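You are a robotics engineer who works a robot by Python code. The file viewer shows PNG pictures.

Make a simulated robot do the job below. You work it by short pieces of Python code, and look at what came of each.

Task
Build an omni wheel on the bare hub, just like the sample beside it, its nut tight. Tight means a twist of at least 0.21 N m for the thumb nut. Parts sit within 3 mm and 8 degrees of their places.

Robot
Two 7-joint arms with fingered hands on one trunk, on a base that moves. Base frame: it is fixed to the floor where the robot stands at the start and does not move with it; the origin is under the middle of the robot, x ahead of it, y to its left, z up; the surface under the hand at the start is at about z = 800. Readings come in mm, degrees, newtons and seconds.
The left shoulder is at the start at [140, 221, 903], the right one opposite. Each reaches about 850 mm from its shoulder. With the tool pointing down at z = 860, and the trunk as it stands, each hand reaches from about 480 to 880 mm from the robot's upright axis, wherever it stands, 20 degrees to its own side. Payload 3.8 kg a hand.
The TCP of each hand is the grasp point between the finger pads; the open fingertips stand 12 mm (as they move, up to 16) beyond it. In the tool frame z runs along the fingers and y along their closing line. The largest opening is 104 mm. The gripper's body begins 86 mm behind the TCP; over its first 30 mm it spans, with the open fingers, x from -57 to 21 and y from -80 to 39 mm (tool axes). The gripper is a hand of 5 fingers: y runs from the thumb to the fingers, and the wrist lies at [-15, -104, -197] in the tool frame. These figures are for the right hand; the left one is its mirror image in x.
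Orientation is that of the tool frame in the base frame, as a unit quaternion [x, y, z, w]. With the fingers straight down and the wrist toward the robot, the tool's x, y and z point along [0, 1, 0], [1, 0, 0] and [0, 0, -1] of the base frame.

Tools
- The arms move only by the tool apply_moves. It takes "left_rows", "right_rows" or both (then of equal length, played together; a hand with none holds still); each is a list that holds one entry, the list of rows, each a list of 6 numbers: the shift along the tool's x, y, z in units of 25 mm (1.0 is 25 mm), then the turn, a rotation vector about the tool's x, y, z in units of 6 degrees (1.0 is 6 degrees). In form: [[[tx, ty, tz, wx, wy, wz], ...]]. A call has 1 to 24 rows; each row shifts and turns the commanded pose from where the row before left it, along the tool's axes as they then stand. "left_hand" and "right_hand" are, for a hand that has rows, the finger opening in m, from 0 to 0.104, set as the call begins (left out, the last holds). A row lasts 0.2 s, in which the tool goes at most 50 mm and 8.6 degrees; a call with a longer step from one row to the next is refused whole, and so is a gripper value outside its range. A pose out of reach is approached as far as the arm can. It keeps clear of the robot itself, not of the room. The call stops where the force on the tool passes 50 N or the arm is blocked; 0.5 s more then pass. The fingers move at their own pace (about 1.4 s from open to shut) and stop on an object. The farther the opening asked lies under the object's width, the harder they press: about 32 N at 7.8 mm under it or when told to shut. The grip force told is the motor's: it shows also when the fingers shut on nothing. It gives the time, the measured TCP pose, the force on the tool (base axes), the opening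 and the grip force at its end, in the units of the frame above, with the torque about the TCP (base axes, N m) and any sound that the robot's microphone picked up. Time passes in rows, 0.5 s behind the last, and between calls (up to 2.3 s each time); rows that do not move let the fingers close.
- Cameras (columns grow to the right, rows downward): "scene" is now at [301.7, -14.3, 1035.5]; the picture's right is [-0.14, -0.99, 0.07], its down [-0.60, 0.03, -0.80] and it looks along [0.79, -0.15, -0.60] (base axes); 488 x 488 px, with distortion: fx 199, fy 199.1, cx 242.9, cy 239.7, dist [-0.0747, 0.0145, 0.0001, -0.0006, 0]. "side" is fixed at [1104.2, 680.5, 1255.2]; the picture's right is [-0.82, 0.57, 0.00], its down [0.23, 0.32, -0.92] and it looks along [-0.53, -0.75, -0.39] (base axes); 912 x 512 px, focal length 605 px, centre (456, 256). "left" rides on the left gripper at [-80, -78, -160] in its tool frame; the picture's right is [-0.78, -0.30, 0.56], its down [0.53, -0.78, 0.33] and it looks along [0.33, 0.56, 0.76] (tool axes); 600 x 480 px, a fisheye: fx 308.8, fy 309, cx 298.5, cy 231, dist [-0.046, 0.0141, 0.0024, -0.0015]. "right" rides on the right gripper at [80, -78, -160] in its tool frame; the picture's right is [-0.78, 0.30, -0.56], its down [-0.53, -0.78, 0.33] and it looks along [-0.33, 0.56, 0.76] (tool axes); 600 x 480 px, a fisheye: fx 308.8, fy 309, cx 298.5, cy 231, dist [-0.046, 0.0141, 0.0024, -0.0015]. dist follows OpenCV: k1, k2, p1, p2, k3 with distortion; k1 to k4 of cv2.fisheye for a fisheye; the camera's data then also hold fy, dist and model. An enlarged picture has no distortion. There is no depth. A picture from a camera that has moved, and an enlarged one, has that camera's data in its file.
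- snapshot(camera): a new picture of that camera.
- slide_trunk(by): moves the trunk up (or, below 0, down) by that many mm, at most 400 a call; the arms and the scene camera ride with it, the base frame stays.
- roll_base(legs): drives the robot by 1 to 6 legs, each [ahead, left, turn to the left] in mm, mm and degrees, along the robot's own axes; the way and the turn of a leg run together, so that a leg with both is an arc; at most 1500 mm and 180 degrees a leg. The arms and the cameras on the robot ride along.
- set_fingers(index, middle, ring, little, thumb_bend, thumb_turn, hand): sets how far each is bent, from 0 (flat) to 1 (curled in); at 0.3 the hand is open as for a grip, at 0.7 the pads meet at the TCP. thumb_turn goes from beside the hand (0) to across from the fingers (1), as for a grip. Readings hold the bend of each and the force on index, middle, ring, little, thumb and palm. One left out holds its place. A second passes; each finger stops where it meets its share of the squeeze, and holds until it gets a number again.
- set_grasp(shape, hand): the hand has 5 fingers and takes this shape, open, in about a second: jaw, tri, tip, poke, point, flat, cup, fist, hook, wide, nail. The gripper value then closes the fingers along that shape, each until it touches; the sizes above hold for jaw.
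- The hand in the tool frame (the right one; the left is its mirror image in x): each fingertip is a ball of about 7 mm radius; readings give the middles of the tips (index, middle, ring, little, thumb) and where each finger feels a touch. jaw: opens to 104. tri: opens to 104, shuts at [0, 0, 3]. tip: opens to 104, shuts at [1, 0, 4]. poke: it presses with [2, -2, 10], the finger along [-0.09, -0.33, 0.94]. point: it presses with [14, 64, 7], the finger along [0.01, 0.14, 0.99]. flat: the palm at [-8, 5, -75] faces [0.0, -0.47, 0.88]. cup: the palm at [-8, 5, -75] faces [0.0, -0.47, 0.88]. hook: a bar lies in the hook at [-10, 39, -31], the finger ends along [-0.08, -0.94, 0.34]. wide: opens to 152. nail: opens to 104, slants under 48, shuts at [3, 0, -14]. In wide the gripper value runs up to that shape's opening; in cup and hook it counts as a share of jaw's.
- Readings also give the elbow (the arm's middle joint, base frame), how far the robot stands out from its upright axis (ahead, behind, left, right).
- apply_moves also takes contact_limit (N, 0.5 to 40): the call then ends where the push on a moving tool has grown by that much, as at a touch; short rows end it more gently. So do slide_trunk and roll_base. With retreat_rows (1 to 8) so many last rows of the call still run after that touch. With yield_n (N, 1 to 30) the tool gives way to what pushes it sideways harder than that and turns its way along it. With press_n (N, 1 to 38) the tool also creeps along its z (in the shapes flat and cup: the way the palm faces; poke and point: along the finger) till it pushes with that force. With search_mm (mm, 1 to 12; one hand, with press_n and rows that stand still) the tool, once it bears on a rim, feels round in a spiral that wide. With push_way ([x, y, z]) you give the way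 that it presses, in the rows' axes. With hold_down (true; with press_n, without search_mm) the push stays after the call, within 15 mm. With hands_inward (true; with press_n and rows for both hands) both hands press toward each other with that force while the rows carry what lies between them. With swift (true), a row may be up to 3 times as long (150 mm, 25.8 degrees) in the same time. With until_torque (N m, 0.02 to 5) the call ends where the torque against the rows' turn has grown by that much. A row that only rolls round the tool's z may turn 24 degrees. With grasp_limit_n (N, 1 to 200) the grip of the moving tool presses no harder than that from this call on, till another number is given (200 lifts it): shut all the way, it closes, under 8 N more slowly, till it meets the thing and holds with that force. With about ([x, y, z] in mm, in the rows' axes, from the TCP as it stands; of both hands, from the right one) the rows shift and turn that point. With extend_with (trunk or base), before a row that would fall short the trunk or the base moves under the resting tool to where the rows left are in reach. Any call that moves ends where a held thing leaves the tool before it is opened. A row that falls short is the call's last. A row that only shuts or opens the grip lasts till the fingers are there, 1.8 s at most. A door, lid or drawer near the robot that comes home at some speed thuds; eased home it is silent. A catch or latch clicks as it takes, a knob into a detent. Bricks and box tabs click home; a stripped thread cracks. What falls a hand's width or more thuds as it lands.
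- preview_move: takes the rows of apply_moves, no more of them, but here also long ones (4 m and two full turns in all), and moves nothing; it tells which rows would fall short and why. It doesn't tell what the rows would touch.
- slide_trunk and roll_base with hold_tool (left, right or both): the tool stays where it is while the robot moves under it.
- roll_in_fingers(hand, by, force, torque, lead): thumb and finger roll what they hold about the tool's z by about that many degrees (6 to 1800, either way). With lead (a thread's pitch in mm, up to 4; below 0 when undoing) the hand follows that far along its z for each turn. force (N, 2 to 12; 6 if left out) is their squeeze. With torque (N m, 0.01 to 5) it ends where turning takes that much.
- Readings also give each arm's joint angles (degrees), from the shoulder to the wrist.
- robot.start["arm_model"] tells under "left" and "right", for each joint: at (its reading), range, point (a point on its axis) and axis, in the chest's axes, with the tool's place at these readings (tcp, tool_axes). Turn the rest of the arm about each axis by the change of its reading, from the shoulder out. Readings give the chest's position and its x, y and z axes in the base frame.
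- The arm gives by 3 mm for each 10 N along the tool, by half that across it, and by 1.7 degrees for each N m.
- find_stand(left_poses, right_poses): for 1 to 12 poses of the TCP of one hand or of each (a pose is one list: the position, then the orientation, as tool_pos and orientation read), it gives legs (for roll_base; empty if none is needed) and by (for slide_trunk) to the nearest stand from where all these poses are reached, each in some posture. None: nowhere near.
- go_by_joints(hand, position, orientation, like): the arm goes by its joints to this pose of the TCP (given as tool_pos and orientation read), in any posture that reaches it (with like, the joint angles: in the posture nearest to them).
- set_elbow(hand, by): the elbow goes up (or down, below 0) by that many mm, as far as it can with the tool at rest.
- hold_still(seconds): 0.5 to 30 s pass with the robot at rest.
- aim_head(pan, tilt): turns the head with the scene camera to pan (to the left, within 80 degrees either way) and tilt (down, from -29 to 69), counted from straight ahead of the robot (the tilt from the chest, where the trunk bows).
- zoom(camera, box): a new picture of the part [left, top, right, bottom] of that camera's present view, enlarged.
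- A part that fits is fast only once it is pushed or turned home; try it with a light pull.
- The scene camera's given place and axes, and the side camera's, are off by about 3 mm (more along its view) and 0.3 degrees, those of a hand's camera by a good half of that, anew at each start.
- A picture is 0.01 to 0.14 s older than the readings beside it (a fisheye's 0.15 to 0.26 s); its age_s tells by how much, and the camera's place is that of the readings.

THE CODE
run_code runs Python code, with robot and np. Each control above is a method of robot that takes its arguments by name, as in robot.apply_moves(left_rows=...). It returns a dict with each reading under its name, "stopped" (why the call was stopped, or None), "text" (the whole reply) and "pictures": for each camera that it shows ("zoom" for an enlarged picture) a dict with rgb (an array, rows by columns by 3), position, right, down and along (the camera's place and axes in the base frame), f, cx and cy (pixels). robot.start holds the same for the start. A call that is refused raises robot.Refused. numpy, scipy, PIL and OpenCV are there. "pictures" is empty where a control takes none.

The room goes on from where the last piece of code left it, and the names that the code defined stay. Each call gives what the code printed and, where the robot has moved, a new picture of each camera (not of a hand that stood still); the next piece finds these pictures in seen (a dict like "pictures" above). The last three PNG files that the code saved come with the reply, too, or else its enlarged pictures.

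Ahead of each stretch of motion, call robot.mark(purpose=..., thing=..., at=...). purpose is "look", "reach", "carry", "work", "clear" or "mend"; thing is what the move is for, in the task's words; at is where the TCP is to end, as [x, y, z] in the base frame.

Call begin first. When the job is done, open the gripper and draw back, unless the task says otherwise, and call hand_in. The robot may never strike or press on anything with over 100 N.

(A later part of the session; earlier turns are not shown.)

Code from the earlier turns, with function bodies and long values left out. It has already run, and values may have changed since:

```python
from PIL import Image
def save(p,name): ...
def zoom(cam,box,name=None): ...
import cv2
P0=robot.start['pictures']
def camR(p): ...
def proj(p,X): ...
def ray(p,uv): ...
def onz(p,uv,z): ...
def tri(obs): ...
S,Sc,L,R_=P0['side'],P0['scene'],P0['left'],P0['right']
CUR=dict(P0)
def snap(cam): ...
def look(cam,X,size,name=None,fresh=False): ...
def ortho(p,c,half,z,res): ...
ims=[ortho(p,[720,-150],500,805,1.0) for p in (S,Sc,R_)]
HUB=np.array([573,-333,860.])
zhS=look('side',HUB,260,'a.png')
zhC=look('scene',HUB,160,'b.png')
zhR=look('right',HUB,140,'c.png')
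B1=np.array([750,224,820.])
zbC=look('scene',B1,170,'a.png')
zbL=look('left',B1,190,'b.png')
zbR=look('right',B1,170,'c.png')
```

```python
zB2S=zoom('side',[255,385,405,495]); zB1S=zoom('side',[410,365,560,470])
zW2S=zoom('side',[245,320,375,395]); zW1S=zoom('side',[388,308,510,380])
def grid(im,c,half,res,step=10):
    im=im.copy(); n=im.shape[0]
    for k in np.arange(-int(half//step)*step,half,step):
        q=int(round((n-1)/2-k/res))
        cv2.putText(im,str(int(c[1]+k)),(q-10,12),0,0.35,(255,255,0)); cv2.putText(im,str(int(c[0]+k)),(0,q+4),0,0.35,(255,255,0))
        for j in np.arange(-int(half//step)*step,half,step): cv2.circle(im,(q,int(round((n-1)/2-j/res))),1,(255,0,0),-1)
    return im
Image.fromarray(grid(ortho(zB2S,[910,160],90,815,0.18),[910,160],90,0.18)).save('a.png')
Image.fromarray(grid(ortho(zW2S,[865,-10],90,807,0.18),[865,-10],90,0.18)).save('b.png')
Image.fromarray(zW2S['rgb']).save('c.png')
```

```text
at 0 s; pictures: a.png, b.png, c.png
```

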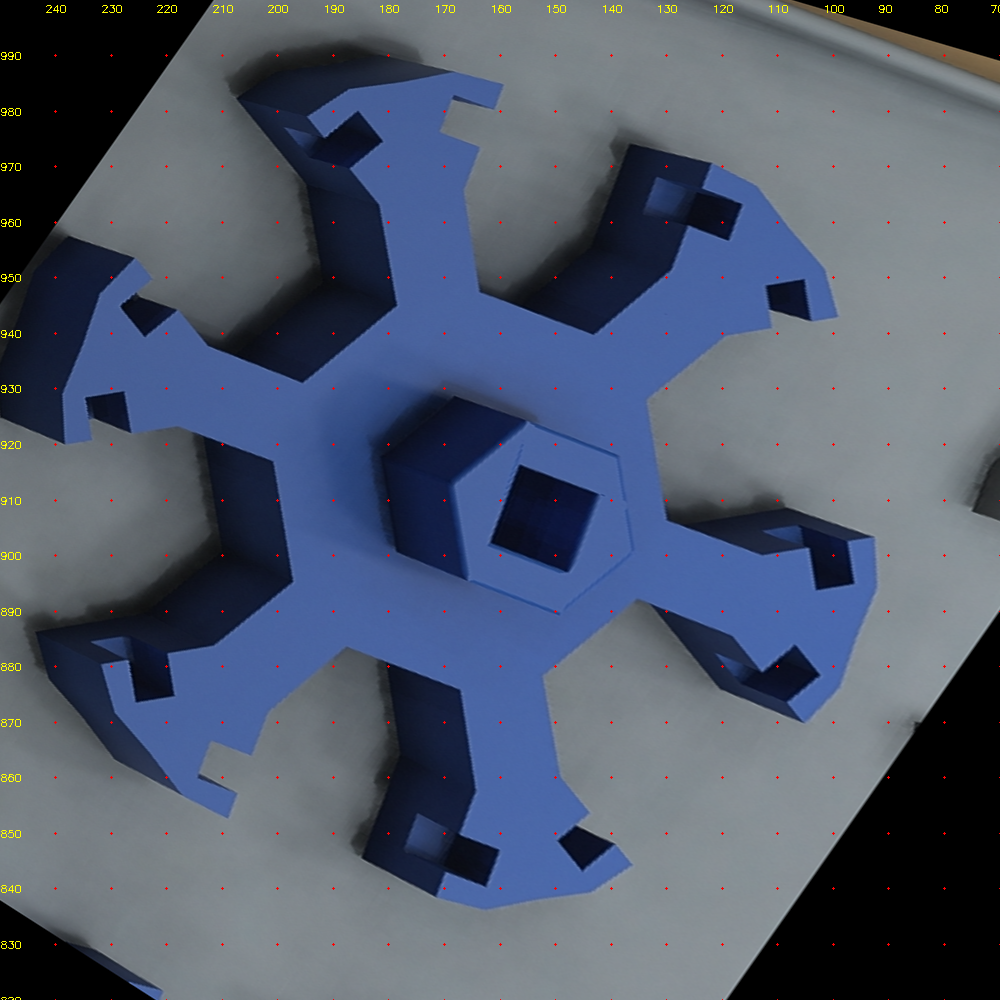

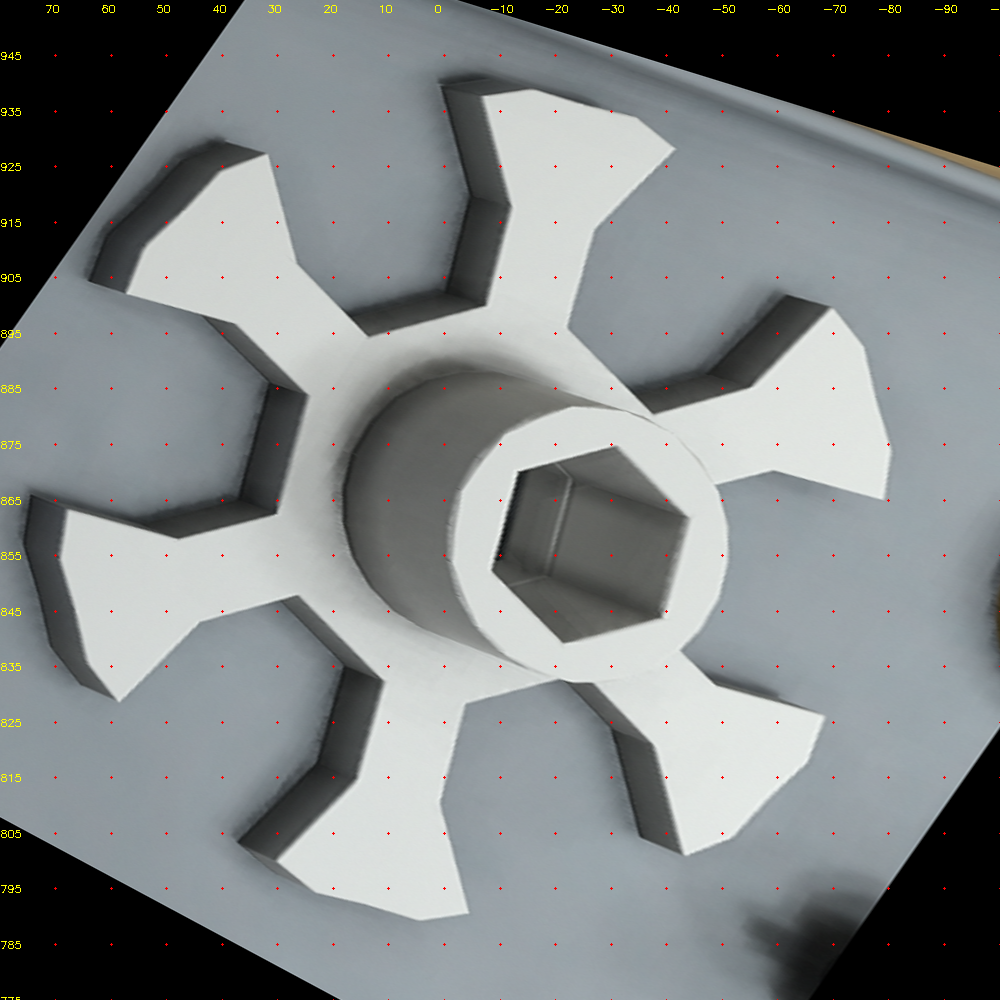

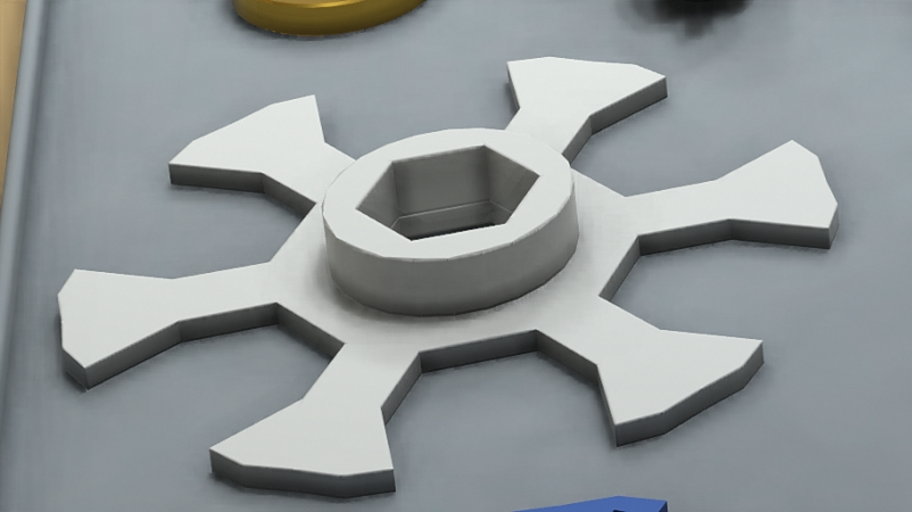

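```python
src=r'''
import numpy as np, cv2
from scipy.spatial.transform import Rotation as Rot
from scipy.optimize import least_squares
from scipy.ndimage import map_coordinates
def Rz(d):
    c,s=np.cos(np.radians(d)),np.sin(np.radians(d)); return np.array([[c,-s,0],[s,c,0],[0,0,1.]])
def segs(pts,z,ns):
    P=[];T=[]
    for (a,b),n in zip(zip(pts[:-1],pts[1:]),ns):
        if n==0: continue
        a=np.array(a,float);b=np.array(b,float)
        t=(np.arange(n)+1)/(n+1)
        P.append(np.c_[a+(b-a)*t[:,None],np.full(n,z)]); T.append(np.tile(np.r_[b-a,0]/np.linalg.norm(b-a),(n,1)))
    return np.vstack(P),np.vstack(T)
def sym(PT,n=6):
    P,T=PT; m=np.array([1,-1,1.]); P=np.vstack([P,P*m]);T=np.vstack([T,T*m])
    Rs=[Rz(360/n*k) for k in range(n)]
    return np.vstack([P@R.T for R in Rs]),np.vstack([T@R.T for R in Rs])
def circ(r,z,n=36):
    a=(np.arange(n)+.5)*2*np.pi/n
    return np.c_[r*np.cos(a),r*np.sin(a),np.full(n,z)],np.c_[-np.sin(a),np.cos(a),0*a]
def cat(l): return np.vstack([a for a,b in l]),np.vstack([b for a,b in l])
C30=np.cos(np.pi/6)
def fold(P,n=6):
    r=np.hypot(P[...,0],P[...,1]); a=np.arctan2(P[...,1],P[...,0]); s=2*np.pi/n; a=np.abs((a+s/2)%s-s/2)
    return r*np.cos(a),r*np.sin(a),r
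def star(D):
    return [(D['a'],0),(D['a'],(0.5*D['a']-D['w'])/C30),((D['w']+C30*D['h'])*2,D['h']),(D['uo'],D['h']),(D['rt']*C30+D['tt']*.5,D['rt']*.5-D['tt']*C30),(D['rt']*C30,D['rt']*.5)]
def instar(D,u,v,r):
    return ((u<D['a'])|(u*.5-v*C30<D['w'])|(v>D['h']))&(u*C30+v*.5<D['rt'])&(u<D['uo'])
def sil(cl,r0,z0,r1,z1,n):
    # silhouette of a round part about z, camera at cl
    d=np.hypot(cl[0],cl[1]); a=np.arctan2(cl[1],cl[0]); t=(np.arange(n)+1)/(n+1); r=r0+(r1-r0)*t; z=z0+(z1-z0)*t
    o=[]
    for s in (1,-1):
        b=a+s*np.arccos(np.clip(r/d,-1,1)); o.append((np.c_[r*np.cos(b),r*np.sin(b),z],np.tile([0,0,1.],(n,1))))
    return cat(o)
# local frames: z=0 at the underside, x towards a pocket (plates)
def e_blue(D,cl):
    s=star(D); T=D['T']; h=D['h']
    top=s[:3]+[(D['s1'],h),(D['s1'],D['sv']),(D['s2'],D['sv']),(D['s2'],h)]+s[3:]
    hx=[(D['AF']/2,0),(D['AF']/2,D['AF']/2/C30*.5)]; q=D['SQ']/2
    return cat([sym(segs(top,T,[2,4,2,1,1,1,1,2,2])),sym(segs(s,0,[1,2,3,1,1])),sym(segs(hx,T+D['BH'],[2])),sym(segs(hx,T,[2])),sym(segs([(q,0),(q,q)],T+D['BH'],[2]),4)])
def i_blue(D,P):
    u,v,r=fold(P); z=P[...,2]; q=D['SQ']/2
    hole=(abs(P[...,0])<q)&(abs(P[...,1])<q)
    return (z>0)&~hole&(((z<D['T'])&instar(D,u,v,r))|((z<D['T']+D['BH'])&(u<D['AF']/2)))
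def e_white(D,cl):
    s=star(D); T=D['wT']; H=D['wH']; hx=[(D['wAF']/2,0),(D['wAF']/2,D['wAF']/2/C30*.5)]
    return cat([sym(segs(s,T,[2,4,5,2,2])),sym(segs(s,0,[1,2,3,1,1])),sym(segs(hx,H,[2])),circ(D['wR'],H),circ(D['wR'],T)])
def i_white(D,P):
    u,v,r=fold(P); z=P[...,2]
    return (z>0)&(u>D['wAF']/2)&(((z<D['wT'])&instar(D,u,v,r))|((z<D['wH'])&(r<D['wR'])))
def e_hub(D,cl):
    q=D['hq']/2; z1,z2,z3,z4=D['hz1'],D['hz2'],D['hz3'],D['hz4']
    t=(np.arange(8)+1)/9; v=[(np.c_[np.full(8,q*a),np.full(8,q*b),z2+(z3-z2)*t],np.tile([0,0,1.],(8,1))) for a in(1,-1) for b in (1,-1)]
    return cat([circ(D['hR1'],z1),circ(D['hR2'],z2),sym(segs([(q,0),(q,q)],z2,[2]),4),sym(segs([(q,0),(q,q)],z3,[2]),4)]+v+[sil(cl,D['hr'],z3+4,D['hr'],z4-1,6),circ(D['hr']-0.8,z4,12),sil(cl,D['hR1'],1,D['hR1'],z1-1,3),sil(cl,D['hR2'],z1+1,D['hR2'],z2-1,3)])
def i_hub(D,P):
    r=np.hypot(P[...,0],P[...,1]); z=P[...,2]; q=D['hq']/2
    return ((z<D['hz1'])&(r<D['hR1']))|((z<D['hz2'])&(r<D['hR2']))|((z<D['hz3'])&(abs(P[...,0])<q)&(abs(P[...,1])<q))|((z<D['hz4'])&(r<D['hr']-.5))
def e_washer(D,cl): return cat([circ(D['aR'],D['aT']),circ(D['aR'],0),circ(D['ar'],D['aT'],12)])
def i_washer(D,P):
    r=np.hypot(P[...,0],P[...,1]); z=P[...,2]; return (z>0)&(z<D['aT'])&(r<D['aR'])&(r>D['ar'])
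def e_nut(D,cl): return cat([circ(D['nR'],D['nH']),circ(D['nR'],D['nz']),circ(D['nr'],D['nH'],12)])
def i_nut(D,P):
    r=np.hypot(P[...,0],P[...,1]); z=P[...,2]; return (z>D['nz'])&(z<D['nH'])&(r<D['nR'])&(r>D['nr'])
# roller: centre at origin, axis along y
def e_roller(D,cl):
    L=D['rL']/2; y=np.linspace(-L*.85,L*.85,10); k=(D['rR']-D['rRe'])/L**2; r=D['rR']-k*y*y; dr=-2*k*y
    a=np.arctan2(cl[2],cl[0]); d=np.hypot(cl[0],cl[2]); o=[]
    def gen(y,r,dr):
        for s in (1,-1):
            b=a+s*np.arccos(np.clip((r+dr*(cl[1]-y))/d,-1,1)); T=np.c_[dr*np.cos(b),np.ones(len(y)),dr*np.sin(b)]
            o.append((np.c_[r*np.cos(b),y,r*np.sin(b)],T/np.linalg.norm(T,axis=1)[:,None]))
    gen(y,r,dr)
    yp=L+(D['pL']/2-L)*np.array([.3,.5,.7]); yp=np.r_[yp,-yp]; gen(yp,np.full(6,D['pr']),np.zeros(6))
    for s in (1,-1):
        P,T=circ(D['rRe'],s*L,16); o.append((P[:,[0,2,1]],T[:,[0,2,1]]))
        P,T=circ(D['pr'],s*D['pL']/2,6); o.append((P[:,[0,2,1]],T[:,[0,2,1]]))
    return cat(o)
def i_roller(D,P):
    L=D['rL']/2; y=P[...,1]; r=np.hypot(P[...,0],P[...,2])
    return ((abs(y)<L)&(r<D['rR']-(D['rR']-D['rRe'])*(y/L)**2-.3))|((abs(y)<D['pL']/2)&(r<D['pr']-.3))
EDGE=dict(blue=e_blue,white=e_white,hub=e_hub,washer=e_washer,nut=e_nut,roller=e_roller)
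INS=dict(blue=i_blue,white=i_white,hub=i_hub,washer=i_washer,nut=i_nut,roller=i_roller)
'''
open('models.py','w').write(src); exec(src)
D=dict(a=34.5,w=8,h=19.5,uo=70.8,s1=59,s2=66,sv=27,rt=74.9,tt=10.6,T=12,AF=30,BH=11,SQ=15,wT=5,wH=18,wAF=31,wR=24.5,
 hq=14,hz1=14,hz2=28,hz3=87,hz4=109,hR1=52,hR2=26,hr=4,aR=22,aT=6,ar=4.5,nR=15,nH=15,nz=5,nr=3.7,rL=36,rR=14,rRe=10.5,pL=52,pr=2.5)
CAL={c:np.zeros(6) for c in ('side','scene','left','right')}
def cp(p,cal=None):
    "picture with the mount correction applied"
    c=CAL[p['cam']] if cal is None else cal
    R=camR(p); q=dict(p); R2=Rot.from_rotvec(np.radians(c[3:])).as_matrix()@R
    q['position']=np.array(p['position'])+R.T@c[:3]; q['right'],q['down'],q['along']=R2; return q
def zoom(cam,box,name=None):
    p=robot.zoom(camera=cam,box=box)['pictures']['zoom']; p['cam']=cam
    if name: save(p,name)
    return p
for k in CUR: CUR[k]['cam']=k
def poseR(x): # x y z yaw [tiltx tilty]
    R=Rz(x[3])
    if len(x)>4: R=Rot.from_rotvec(np.radians([x[4],x[5],0])).as_matrix()@R
    return R
def pts(typ,x,q,Dd=None):
    R=poseR(x); cl=R.T@(q['position']-x[:3]); P,T=EDGE[typ](Dd or D,cl); return P@R.T+x[:3],T@R.T
def visible(W,q,occ):
    d=q['position']-W; d/=np.linalg.norm(d,axis=1)[:,None]
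    s=np.r_[np.arange(1.2,30,0.8),np.arange(30,130,2.)]; M=W[:,None]+d[:,None]*s[None,:,None]; v=np.ones(len(W),bool)
    for typ,x in occ: v&=~INS[typ](D,(M-x[:3])@poseR(x)).any(1)
    return v
def measure(p,typ,x,rng,occ=(),mask=None,thr=6):
    q=cp(p); W,T=pts(typ,x,q); v=visible(W,q,[(typ,x)]+list(occ))
    uv=proj(q,W); t=proj(q,W+T*.2)-uv; tl=np.linalg.norm(t,axis=1); t/=tl[:,None]+1e-9; n=np.c_[-t[:,1],t[:,0]]
    H,Wd=p['rgb'].shape[:2]; sc=q['f']/np.linalg.norm(q['position']-x[:3]); r=max(2,rng*sc)
    v&=(uv[:,0]>r+2)&(uv[:,0]<Wd-r-3)&(uv[:,1]>r+2)&(uv[:,1]<H-r-3)&(tl>0.04*sc)
    if mask is not None: v&=mask(W,uv)
    idx=np.where(v)[0]
    if len(idx)==0: return None
    if 'g' not in p: p['g']=cv2.GaussianBlur(np.sqrt(p['rgb'].astype(np.float32)*255),(0,0),0.9)
    s=np.arange(-r,r+.01,0.5); prof=0
    for o in (-1.5,0,1.5):
        G=uv[idx,None]+n[idx,None]*s[None,:,None]+t[idx,None]*o
        prof=prof+np.stack([map_coordinates(p['g'][...,c],[G[...,1],G[...,0]],order=1) for c in range(3)],-1)/3
    g=np.linalg.norm(np.gradient(prof,axis=1),axis=2)*2
    gw=g*np.exp(-0.5*(s/(r*0.7))**2); k=gw.argmax(1); ok=(k>0)&(k<len(s)-1); k=np.clip(k,1,len(s)-2); i=np.arange(len(k))
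    for _ in range(3): k=np.clip(k+(g[i,k+1]>g[i,k])*1-(g[i,k-1]>g[i,k])*1,1,len(s)-2)
    a,b,c=g[i,k-1],g[i,k],g[i,k+1]; off=s[k]+0.5*np.clip(0.5*(a-c)/(a-2*b+c-1e-9),-1,1); ok&=(b>thr)&(b>=a)&(b>=c)
    idx=idx[ok]; return dict(p=p,idx=idx,m=uv[idx]+n[idx]*off[ok,None],n=n[idx],sc=sc)
def resid(o,typ,x,cal=None,Dd=None):
    q=cp(o['p'],cal); W,_=pts(typ,x,q,Dd); return ((proj(q,W[o['idx']])-o['m'])*o['n']).sum(1)/o['sc']
def draw(p,items,name=None,up=1,occ=()):
    im=cv2.resize(p['rgb'],None,fx=up,fy=up,interpolation=cv2.INTER_CUBIC); q=cp(p)
    for typ,x in items:
        W,T=pts(typ,x,q); v=visible(W,q,list(items)+list(occ))
        a=(proj(q,W[v]-T[v]*.6)+.5)*up-.5; b=(proj(q,W[v]+T[v]*.6)+.5)*up-.5
        for i in range(len(a)): cv2.line(im,tuple(int(c) for c in a[i]*8),tuple(int(c) for c in b[i]*8),(0,255,0),1,cv2.LINE_AA,3)
    if name: Image.fromarray(im).save(name)
    return im
def fit1(ps,typ,x,free=(0,1,3),rngs=(5,3,1.5,1),occ=(),mask=None,prior=None,thr=6):
    x=np.array(x,float); free=list(free); x0=x.copy()
    for r in rngs:
        ob=[o for o in (measure(p,typ,x,r,occ,mask,thr) for p in ps) if o is not None]
        def f(v):
            y=x.copy(); y[free]=v; rr=[resid(o,typ,y) for o in ob]
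            if prior is not None: rr.append((y-x0)[free]/np.array(prior)*0.3)
            return np.concatenate(rr)
        s=least_squares(f,x[free],loss='soft_l1' if r>2 else 'cauchy',f_scale=r/5); x[free]=s.x
    return x,(len(s.fun),round(float(np.median(abs(s.fun))),2))
X={'b1':('blue',np.array([750,224,803,-20.])),'b2':('blue',np.array([911.5,165.4,803,-20.])),'w1':('white',np.array([692,71,803,20.])),'w2':('white',np.array([865,-5,803,16.])),'hub':('hub',np.array([573,-333,800,-20.]))}
PIC={}
for k,(typ,x) in X.items():
    PIC[k]=[]
    for cam in ('side','scene','left','right'):
        if k=='hub' and cam=='left': continue
        c=x[:3]+[0,0,50 if k=='hub' else 10]
        sz={'side':300 if k=='hub' else 210,'scene':230,'left':200,'right':190}[cam]
        PIC[k].append(look(cam,c,sz))
def sheet(ims,name,h=480,cols=2):
    ims=[cv2.resize(i,(int(i.shape[1]*h/i.shape[0]),h),interpolation=cv2.INTER_AREA) if i.shape[0]!=h else i for i in ims]
    rows=[np.hstack(ims[i:i+cols]) for i in range(0,len(ims),cols)]; w=max(r.shape[1] for r in rows)
    Image.fromarray(np.vstack([np.pad(r,((0,0),(0,w-r.shape[1]),(0,0))) for r in rows])).save(name)
for n,k in zip('abc',('b1','w1','hub')): sheet([draw(p,[X[k]]) for p in PIC[k]],n+'.png')
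```

```text
at 0 s; pictures: a.png, b.png, c.png
```

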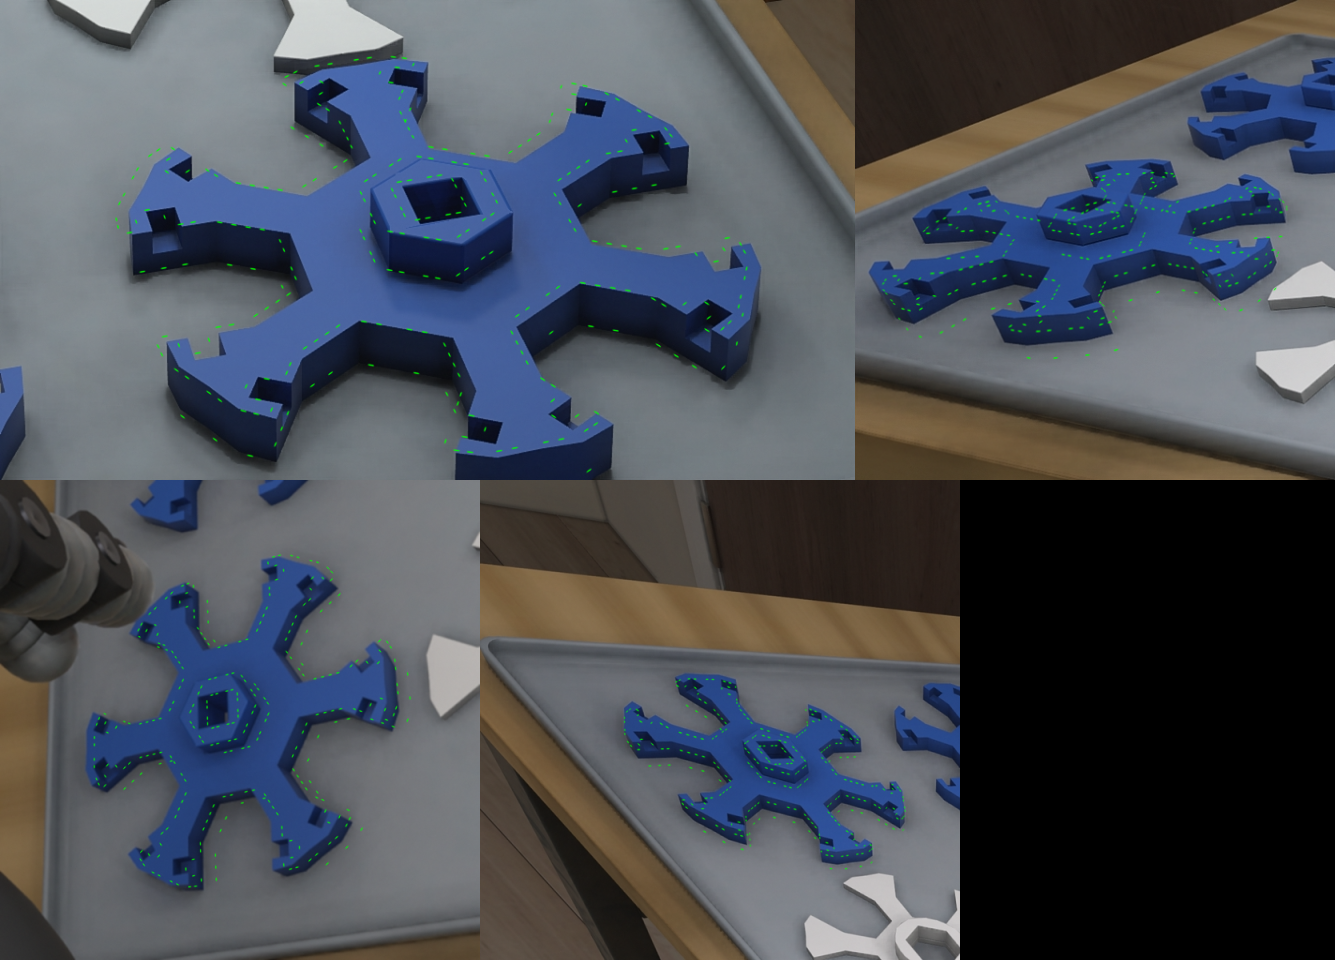

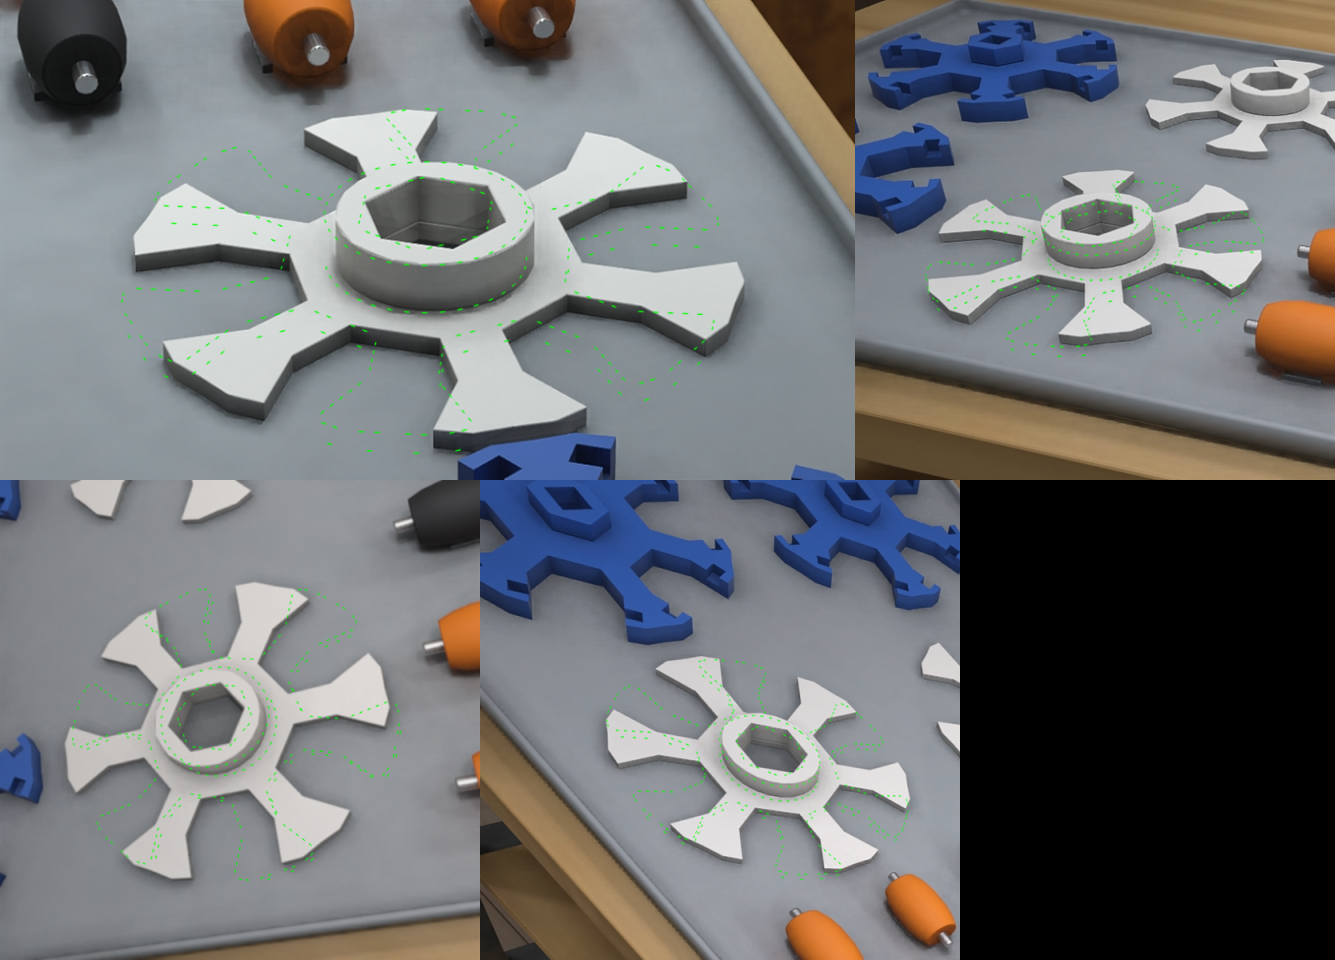

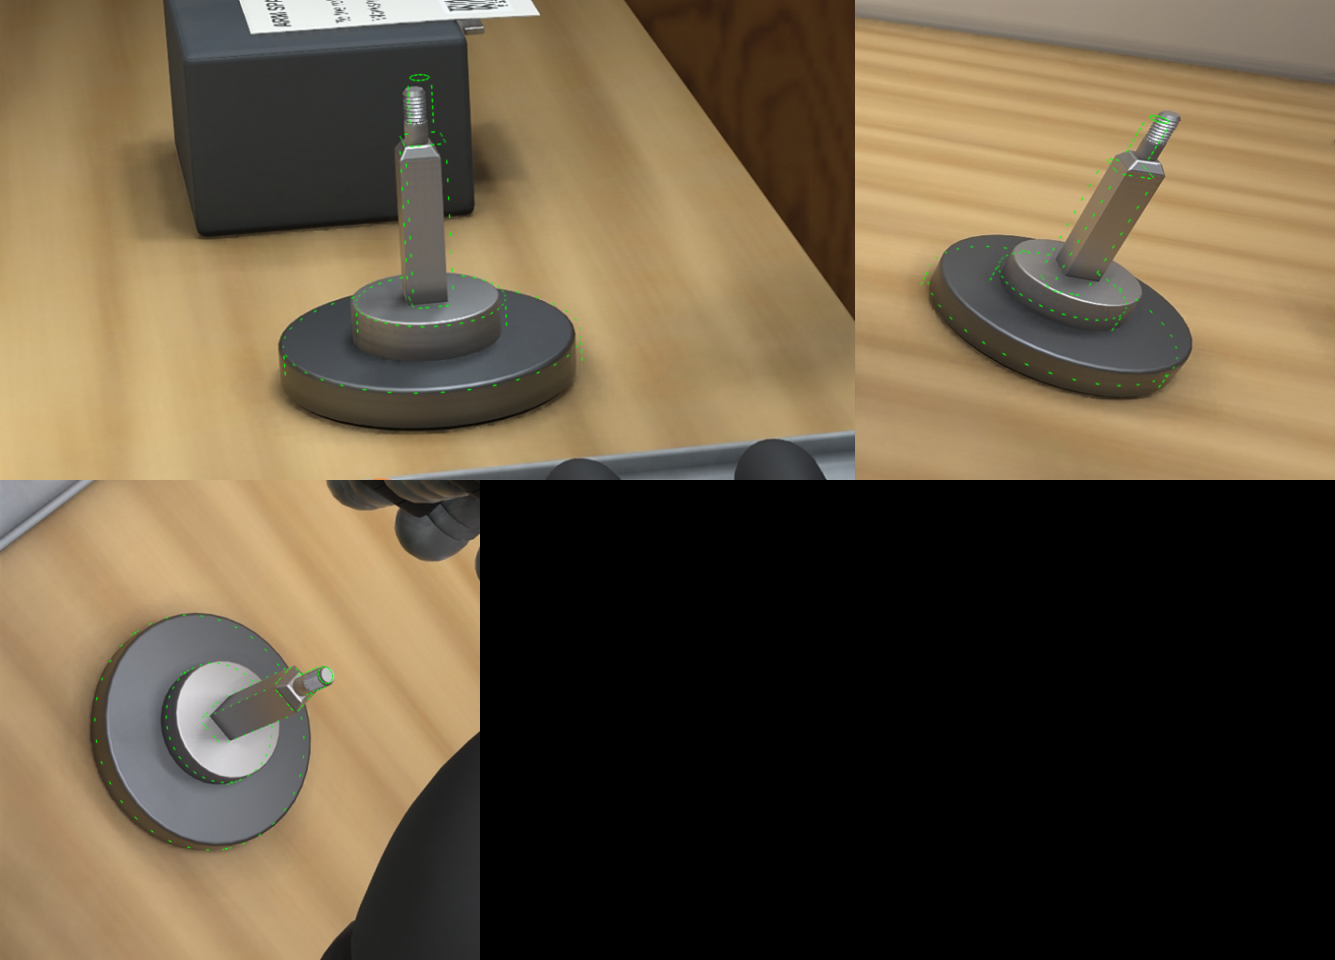

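```python
def coarse(p,typ,x,rng=10,yaws=(0,),occ=(),mask=None):
    if 'g' not in p: p['g']=cv2.GaussianBlur(np.sqrt(p['rgb'].astype(np.float32)*255),(0,0),0.9)
    q=cp(p); sc=q['f']/np.linalg.norm(q['position']-x[:3]); g=cv2.GaussianBlur(p['g'],(0,0),max(.8,0.5*sc))
    gx=cv2.Sobel(g,cv2.CV_32F,1,0)/8; gy=cv2.Sobel(g,cv2.CV_32F,0,1)/8; H,Wd=g.shape[:2]; best=(-1,)
    st=max(1,int(0.5*sc)); sh=np.arange(-int(rng*sc),int(rng*sc)+1,st)
    for dy in yaws:
        y=x.copy(); y[3]+=dy; W,T=pts(typ,y,q); v=visible(W,q,[(typ,y)]+list(occ))
        if mask is not None: v&=mask(W,proj(q,W))
        W=W[v];T=T[v]
        uv=proj(q,W); t=proj(q,W+T*.2)-uv; t/=np.linalg.norm(t,axis=1)[:,None]+1e-9
        U=np.clip(np.round(uv[:,0])[None,None]+sh[None,:,None],0,Wd-1).astype(int); V=np.clip(np.round(uv[:,1])[None,None]+sh[:,None,None],0,H-1).astype(int)
        s=np.minimum(np.linalg.norm(gx[V,U]*-t[:,1,None]+gy[V,U]*t[:,0,None],axis=-1),8).mean(-1)
        i,j=np.unravel_index(s.argmax(),s.shape)
        if s[i,j]>best[0]: best=(s[i,j],y,np.array([sh[j],sh[i]]))
    y=best[1]; y[:3]=onz(q,proj(q,y[:3])[0]+best[2],y[2]); return y
X['w1'][1][3]=40; X['hub'][1][3]=-22; D['hz4']=106; D['hz3']=84
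OBS=[]
for k,(typ,x) in X.items():
    for p in PIC[k]:
        y=coarse(p,typ,x,10,yaws=np.arange(-4,5,2) if typ!='hub' else (0,))
        y,i=fit1([p],typ,y,rngs=(2,1.5))
        print(k,p['cam'],y,i); OBS.append((k,measure(p,typ,y,1.8)))
SIG={'side':[3,3,4.5,.3,.3,.3],'scene':[3,3,4.5,.3,.3,.3],'left':[1.7,1.7,2.5,.17,.17,.17],'right':[1.7,1.7,2.5,.17,.17,.17]}
def bundle(OBS,dims=(),cams=('side','scene','left','right'),fs=0.3,zgroups=(),wobs=1/0.6):
    keys=sorted({k for k,o in OBS}); 
    v0=np.concatenate([X[k][1] for k in keys]+[CAL[c] for c in cams]+[[D[d] for d in dims]]); D0=dict(D)
    def unpack(v):
        i=0; xs={}
        for k in keys: n=len(X[k][1]); xs[k]=v[i:i+n]; i+=n
        cs=dict(CAL)
        for c in cams: cs[c]=v[i:i+6]; i+=6
        Dd=dict(D); Dd.update(zip(dims,v[i:])); return xs,cs,Dd
    def rho(r): return np.sign(r)*np.sqrt(np.log1p((r/fs)**2))*fs
    def block(j,xs,cs,Dd):
        k,o=OBS[j]; return rho(resid(o,X[k][0],xs[k],cs[o['p']['cam']],Dd))*wobs
    def pri(xs,cs,Dd):
        r=[cs[c]/SIG[c] for c in cams]+[[(Dd[d]-D0[d])/2 for d in dims]]+[[(xs[k][3]-X[k][1][3])/20 for k in keys]]
        for g in zgroups: 
            z=np.array([xs[k][2] for k in g if k in xs]); r.append((z-z.mean())/0.05)
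        return np.concatenate(r)
    def f(v):
        u=unpack(v); return np.concatenate([block(j,*u) for j in range(len(OBS))]+[pri(*u)])
    own=[('k',k) for k in keys for _ in X[k][1]]+[('c',c) for c in cams for _ in range(6)]+[('d',d) for d in dims]
    def jac(v):
        u=unpack(v); b=[block(j,*u) for j in range(len(OBS))]; off=np.r_[0,np.cumsum([len(a) for a in b])]; p0=pri(*u); J=np.zeros((off[-1]+len(p0),len(v)))
        for i,(t,n) in enumerate(own):
            w=v.copy(); w[i]+=1e-4; uu=unpack(w)
            for j,(k,o) in enumerate(OBS):
                if t=='d' or (t=='k' and n==k) or (t=='c' and n==o['p']['cam']): J[off[j]:off[j+1],i]=(block(j,*uu)-b[j])/1e-4
            J[off[-1]:,i]=(pri(*uu)-p0)/1e-4
        return J
    s=least_squares(f,v0,jac,max_nfev=15); xs,cs,Dd=unpack(s.x)
    for k in keys: X[k]=(X[k][0],xs[k].copy())
    for c in cams: CAL[c]=cs[c].copy()
    D.update(Dd); return s
import time; t0=time.time()
s=bundle(OBS,fs=3,zgroups=[('b1','b2','w1','w2')]); print(time.time()-t0)
print(CAL); print(X)
for k,o in OBS: print(k,o['p']['cam'],len(o['idx']),np.median(abs(resid(o,*X[k]))).round(2))
```

```text
b1 side [748.33 226.54 803.   -20.66] (277, 0.23)
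b1 scene [763.47 233.08 803.   -20.74] (191, 0.44)
b1 left [752.74 228.25 803.   -20.76] (275, 0.35)
b1 right [753.61 227.15 803.   -21.34] (237, 0.26)
b2 side [911.59 165.2  803.   -20.56] (264, 0.28)
b2 scene [933.37 170.13 803.   -20.01] (193, 0.44)
b2 left [915.63 166.65 803.   -20.87] (273, 0.35)
b2 right [917.33 165.   803.   -20.38] (237, 0.23)
w1 side [690.    71.98 803.    39.37] (284, 0.2)
w1 scene [702.11  73.42 803.    38.97] (214, 0.41)
w1 left [694.3   74.23 803.    39.19] (276, 0.36)
w1 right [694.34  71.96 803.    39.56] (244, 0.21)
w2 side [864.7   -4.25 803.    14.84] (281, 0.22)
w2 scene [883.72  -6.09 803.    14.8 ] (220, 0.39)
w2 left [867.78  -2.69 803.    14.61] (292, 0.3)
w2 right [869.24  -5.54 803.    14.27] (289, 0.24)
hub side [ 573.62 -336.08  800.    -20.51] (120, 0.15)
hub scene [ 582.18 -348.02  800.    -22.11] (106, 0.34)
hub right [ 576.57 -336.25  800.    -22.04] (125, 0.16)
2.541907548904419
{'side': array([-1.09,  1.54, -3.29,  0.09,  0.11, -0.17]), 'scene': array([-0.72,  4.58,  5.84,  0.23,  0.06, -0.  ]), 'left': array([-0.89, -0.25, -2.91,  0.06, -0.33,  0.04]), 'right': array([ 0.58,  0.29, -0.36,  0.15,  0.02,  0.22])}
{'b1': ('blue', array([752.01, 226.87, 800.19, -20.91])), 'b2': ('blue', array([915.72, 164.61, 800.15, -20.59])), 'w1': ('white', array([693.4 ,  71.61, 800.04,  39.27])), 'w2': ('white', array([868.48,  -5.95, 800.04,  14.69])), 'hub': ('hub', array([ 576.63, -338.93,  796.61,  -19.6 ]))}
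b1 side 276 0.23
b1 scene 212 0.3
b1 left 276 0.24
b1 right 242 0.33
b2 side 264 0.24
b2 scene 208 0.23
b2 left 274 0.26
b2 right 239 0.29
w1 side 283 0.17
w1 scene 239 0.17
w1 left 264 0.31
w1 right 275 0.35
w2 side 286 0.19
w2 scene 239 0.16
w2 left 292 0.26
w2 right 293 0.3
hub side 125 0.26
hub scene 117 0.37
hub right 135 0.31
at 0 s; pictures: none, as the robot has not moved
```

```python
def remeasure(rng): 
    return [(k,o) for k in PIC for o in [measure(p,*X[k],rng) for p in PIC[k]] if o is not None]
dims1=['a','w','h','uo','s1','s2','sv','rt','tt','T','AF','BH','SQ','wT','wH','wAF','wR','hq','hz1','hz2','hz3','hz4','hR1','hR2','hr']
for rng in (1.8,1.2):
    OBS=remeasure(rng); s=bundle(OBS,dims1,zgroups=[('b1','b2','w1','w2')])
print({k:round(float(v),2) for k,v in D.items()}); print(CAL); print(X)
print([(k,o['p']['cam'],np.median(abs(resid(o,*X[k]))).round(2)) for k,o in OBS])
Lp=[(469,237),(506,227),(542,218),(460,202),(497,192),(530,184),(452,171),(486,161),(518,152),(444,143),(476,134),(507,126)]
Rp=[(132,168),(152,198),(175,229),(160,153),(180,180),(201,209),(186,140),(205,165),(226,193),(209,129),(228,153),(248,178)]
for i,(a,b) in enumerate(zip(Lp,Rp)):
    c,e=tri([(cp(CUR['left']),a),(cp(CUR['right']),b)]); print(i,c,e)
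    X['r%d'%i]=('roller',np.r_[c[:2],815,-20.5])
X['washer']=('washer',np.array([843,-129,800.,0])); X['nut']=('nut',np.array([813,-209,800.,0]))
for k in ['r%d'%i for i in range(12)]+['washer','nut']:
    PIC[k]=[look(cam,X[k][1][:3],{'side':200,'scene':130,'left':130,'right':130}[cam]) for cam in ('side','scene','left','right')]
for n,k in zip('abc',('r0','washer','nut')): sheet([draw(p,[X[k]]) for p in PIC[k]],n+'.png')
```

```text
{'a': 34.05, 'w': 7.63, 'h': 19.95, 'uo': 70.51, 's1': 58.46, 's2': 65.51, 'sv': 27.69, 'rt': 74.55, 'tt': 10.0, 'T': 11.85, 'AF': 29.96, 'BH': 10.9, 'SQ': 14.54, 'wT': 4.99, 'wH': 17.95, 'wAF': 30.77, 'wR': 24.04, 'hq': 13.91, 'hz1': 14.9, 'hz2': 29.21, 'hz3': 82.78, 'hz4': 105.11, 'hR1': 51.5, 'hR2': 25.57, 'hr': 3.84, 'aR': 22.0, 'aT': 6.0, 'ar': 4.5, 'nR': 15.0, 'nH': 15.0, 'nz': 5.0, 'nr': 3.7, 'rL': 36.0, 'rR': 14.0, 'rRe': 10.5, 'pL': 52.0, 'pr': 2.5}
{'side': array([-1.06,  0.42,  1.08, -0.04, -0.  , -0.13]), 'scene': array([-0.49,  2.1 ,  5.45,  0.23,  0.17,  0.07]), 'left': array([-0.07, -0.14, -3.52,  0.08, -0.19,  0.04]), 'right': array([-0.61, -0.65,  0.01,  0.07,  0.05,  0.19])}
{'b1': ('blue', array([749.82, 226.22, 803.89, -20.74])), 'b2': ('blue', array([912.52, 164.55, 803.86, -20.74])), 'w1': ('white', array([691.38,  71.82, 803.81,  39.26])), 'w2': ('white', array([865.29,  -4.97, 803.8 ,  14.72])), 'hub': ('hub', array([ 575.14, -334.75,  800.44,  -20.5 ]))}
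[('b1', 'side', np.float64(0.04)), ('b1', 'scene', np.float64(0.07)), ('b1', 'left', np.float64(0.07)), ('b1', 'right', np.float64(0.11)), ('b2', 'side', np.float64(0.04)), ('b2', 'scene', np.float64(0.07)), ('b2', 'left', np.float64(0.08)), ('b2', 'right', np.float64(0.07)), ('w1', 'side', np.float64(0.04)), ('w1', 'scene', np.float64(0.07)), ('w1', 'left', np.float64(0.06)), ('w1', 'right', np.float64(0.05)), ('w2', 'side', np.float64(0.06)), ('w2', 'scene', np.float64(0.11)), ('w2', 'left', np.float64(0.07)), ('w2', 'right', np.float64(0.07)), ('hub', 'side', np.float64(0.14)), ('hub', 'scene', np.float64(0.13)), ('hub', 'right', np.float64(0.19))]
0 [598.86 -21.44 820.35] [0.4, 0.4]
1 [576.89 -82.98 817.05] [0.6, 0.6]
2 [ 552.89 -144.82  817.71] [0.1, 0.1]
3 [659.93 -42.81 814.97] [0.2, 0.2]
4 [ 632.7  -105.02  822.75] [0.0, 0.0]
5 [ 610.47 -164.73  819.18] [0.1, 0.1]
6 [717.21 -65.42 815.65] [0.4, 0.4]
7 [ 690.77 -126.16  821.69] [0.3, 0.3]
8 [ 669.98 -188.83  816.94] [1.0, 1.0]
9 [772.03 -87.6  819.06] [0.5, 0.5]
10 [ 747.81 -148.94  820.18] [0.4, 0.4]
11 [ 722.68 -209.05  822.71] [0.1, 0.1]
at 0 s; pictures: a.png, b.png, c.png
```

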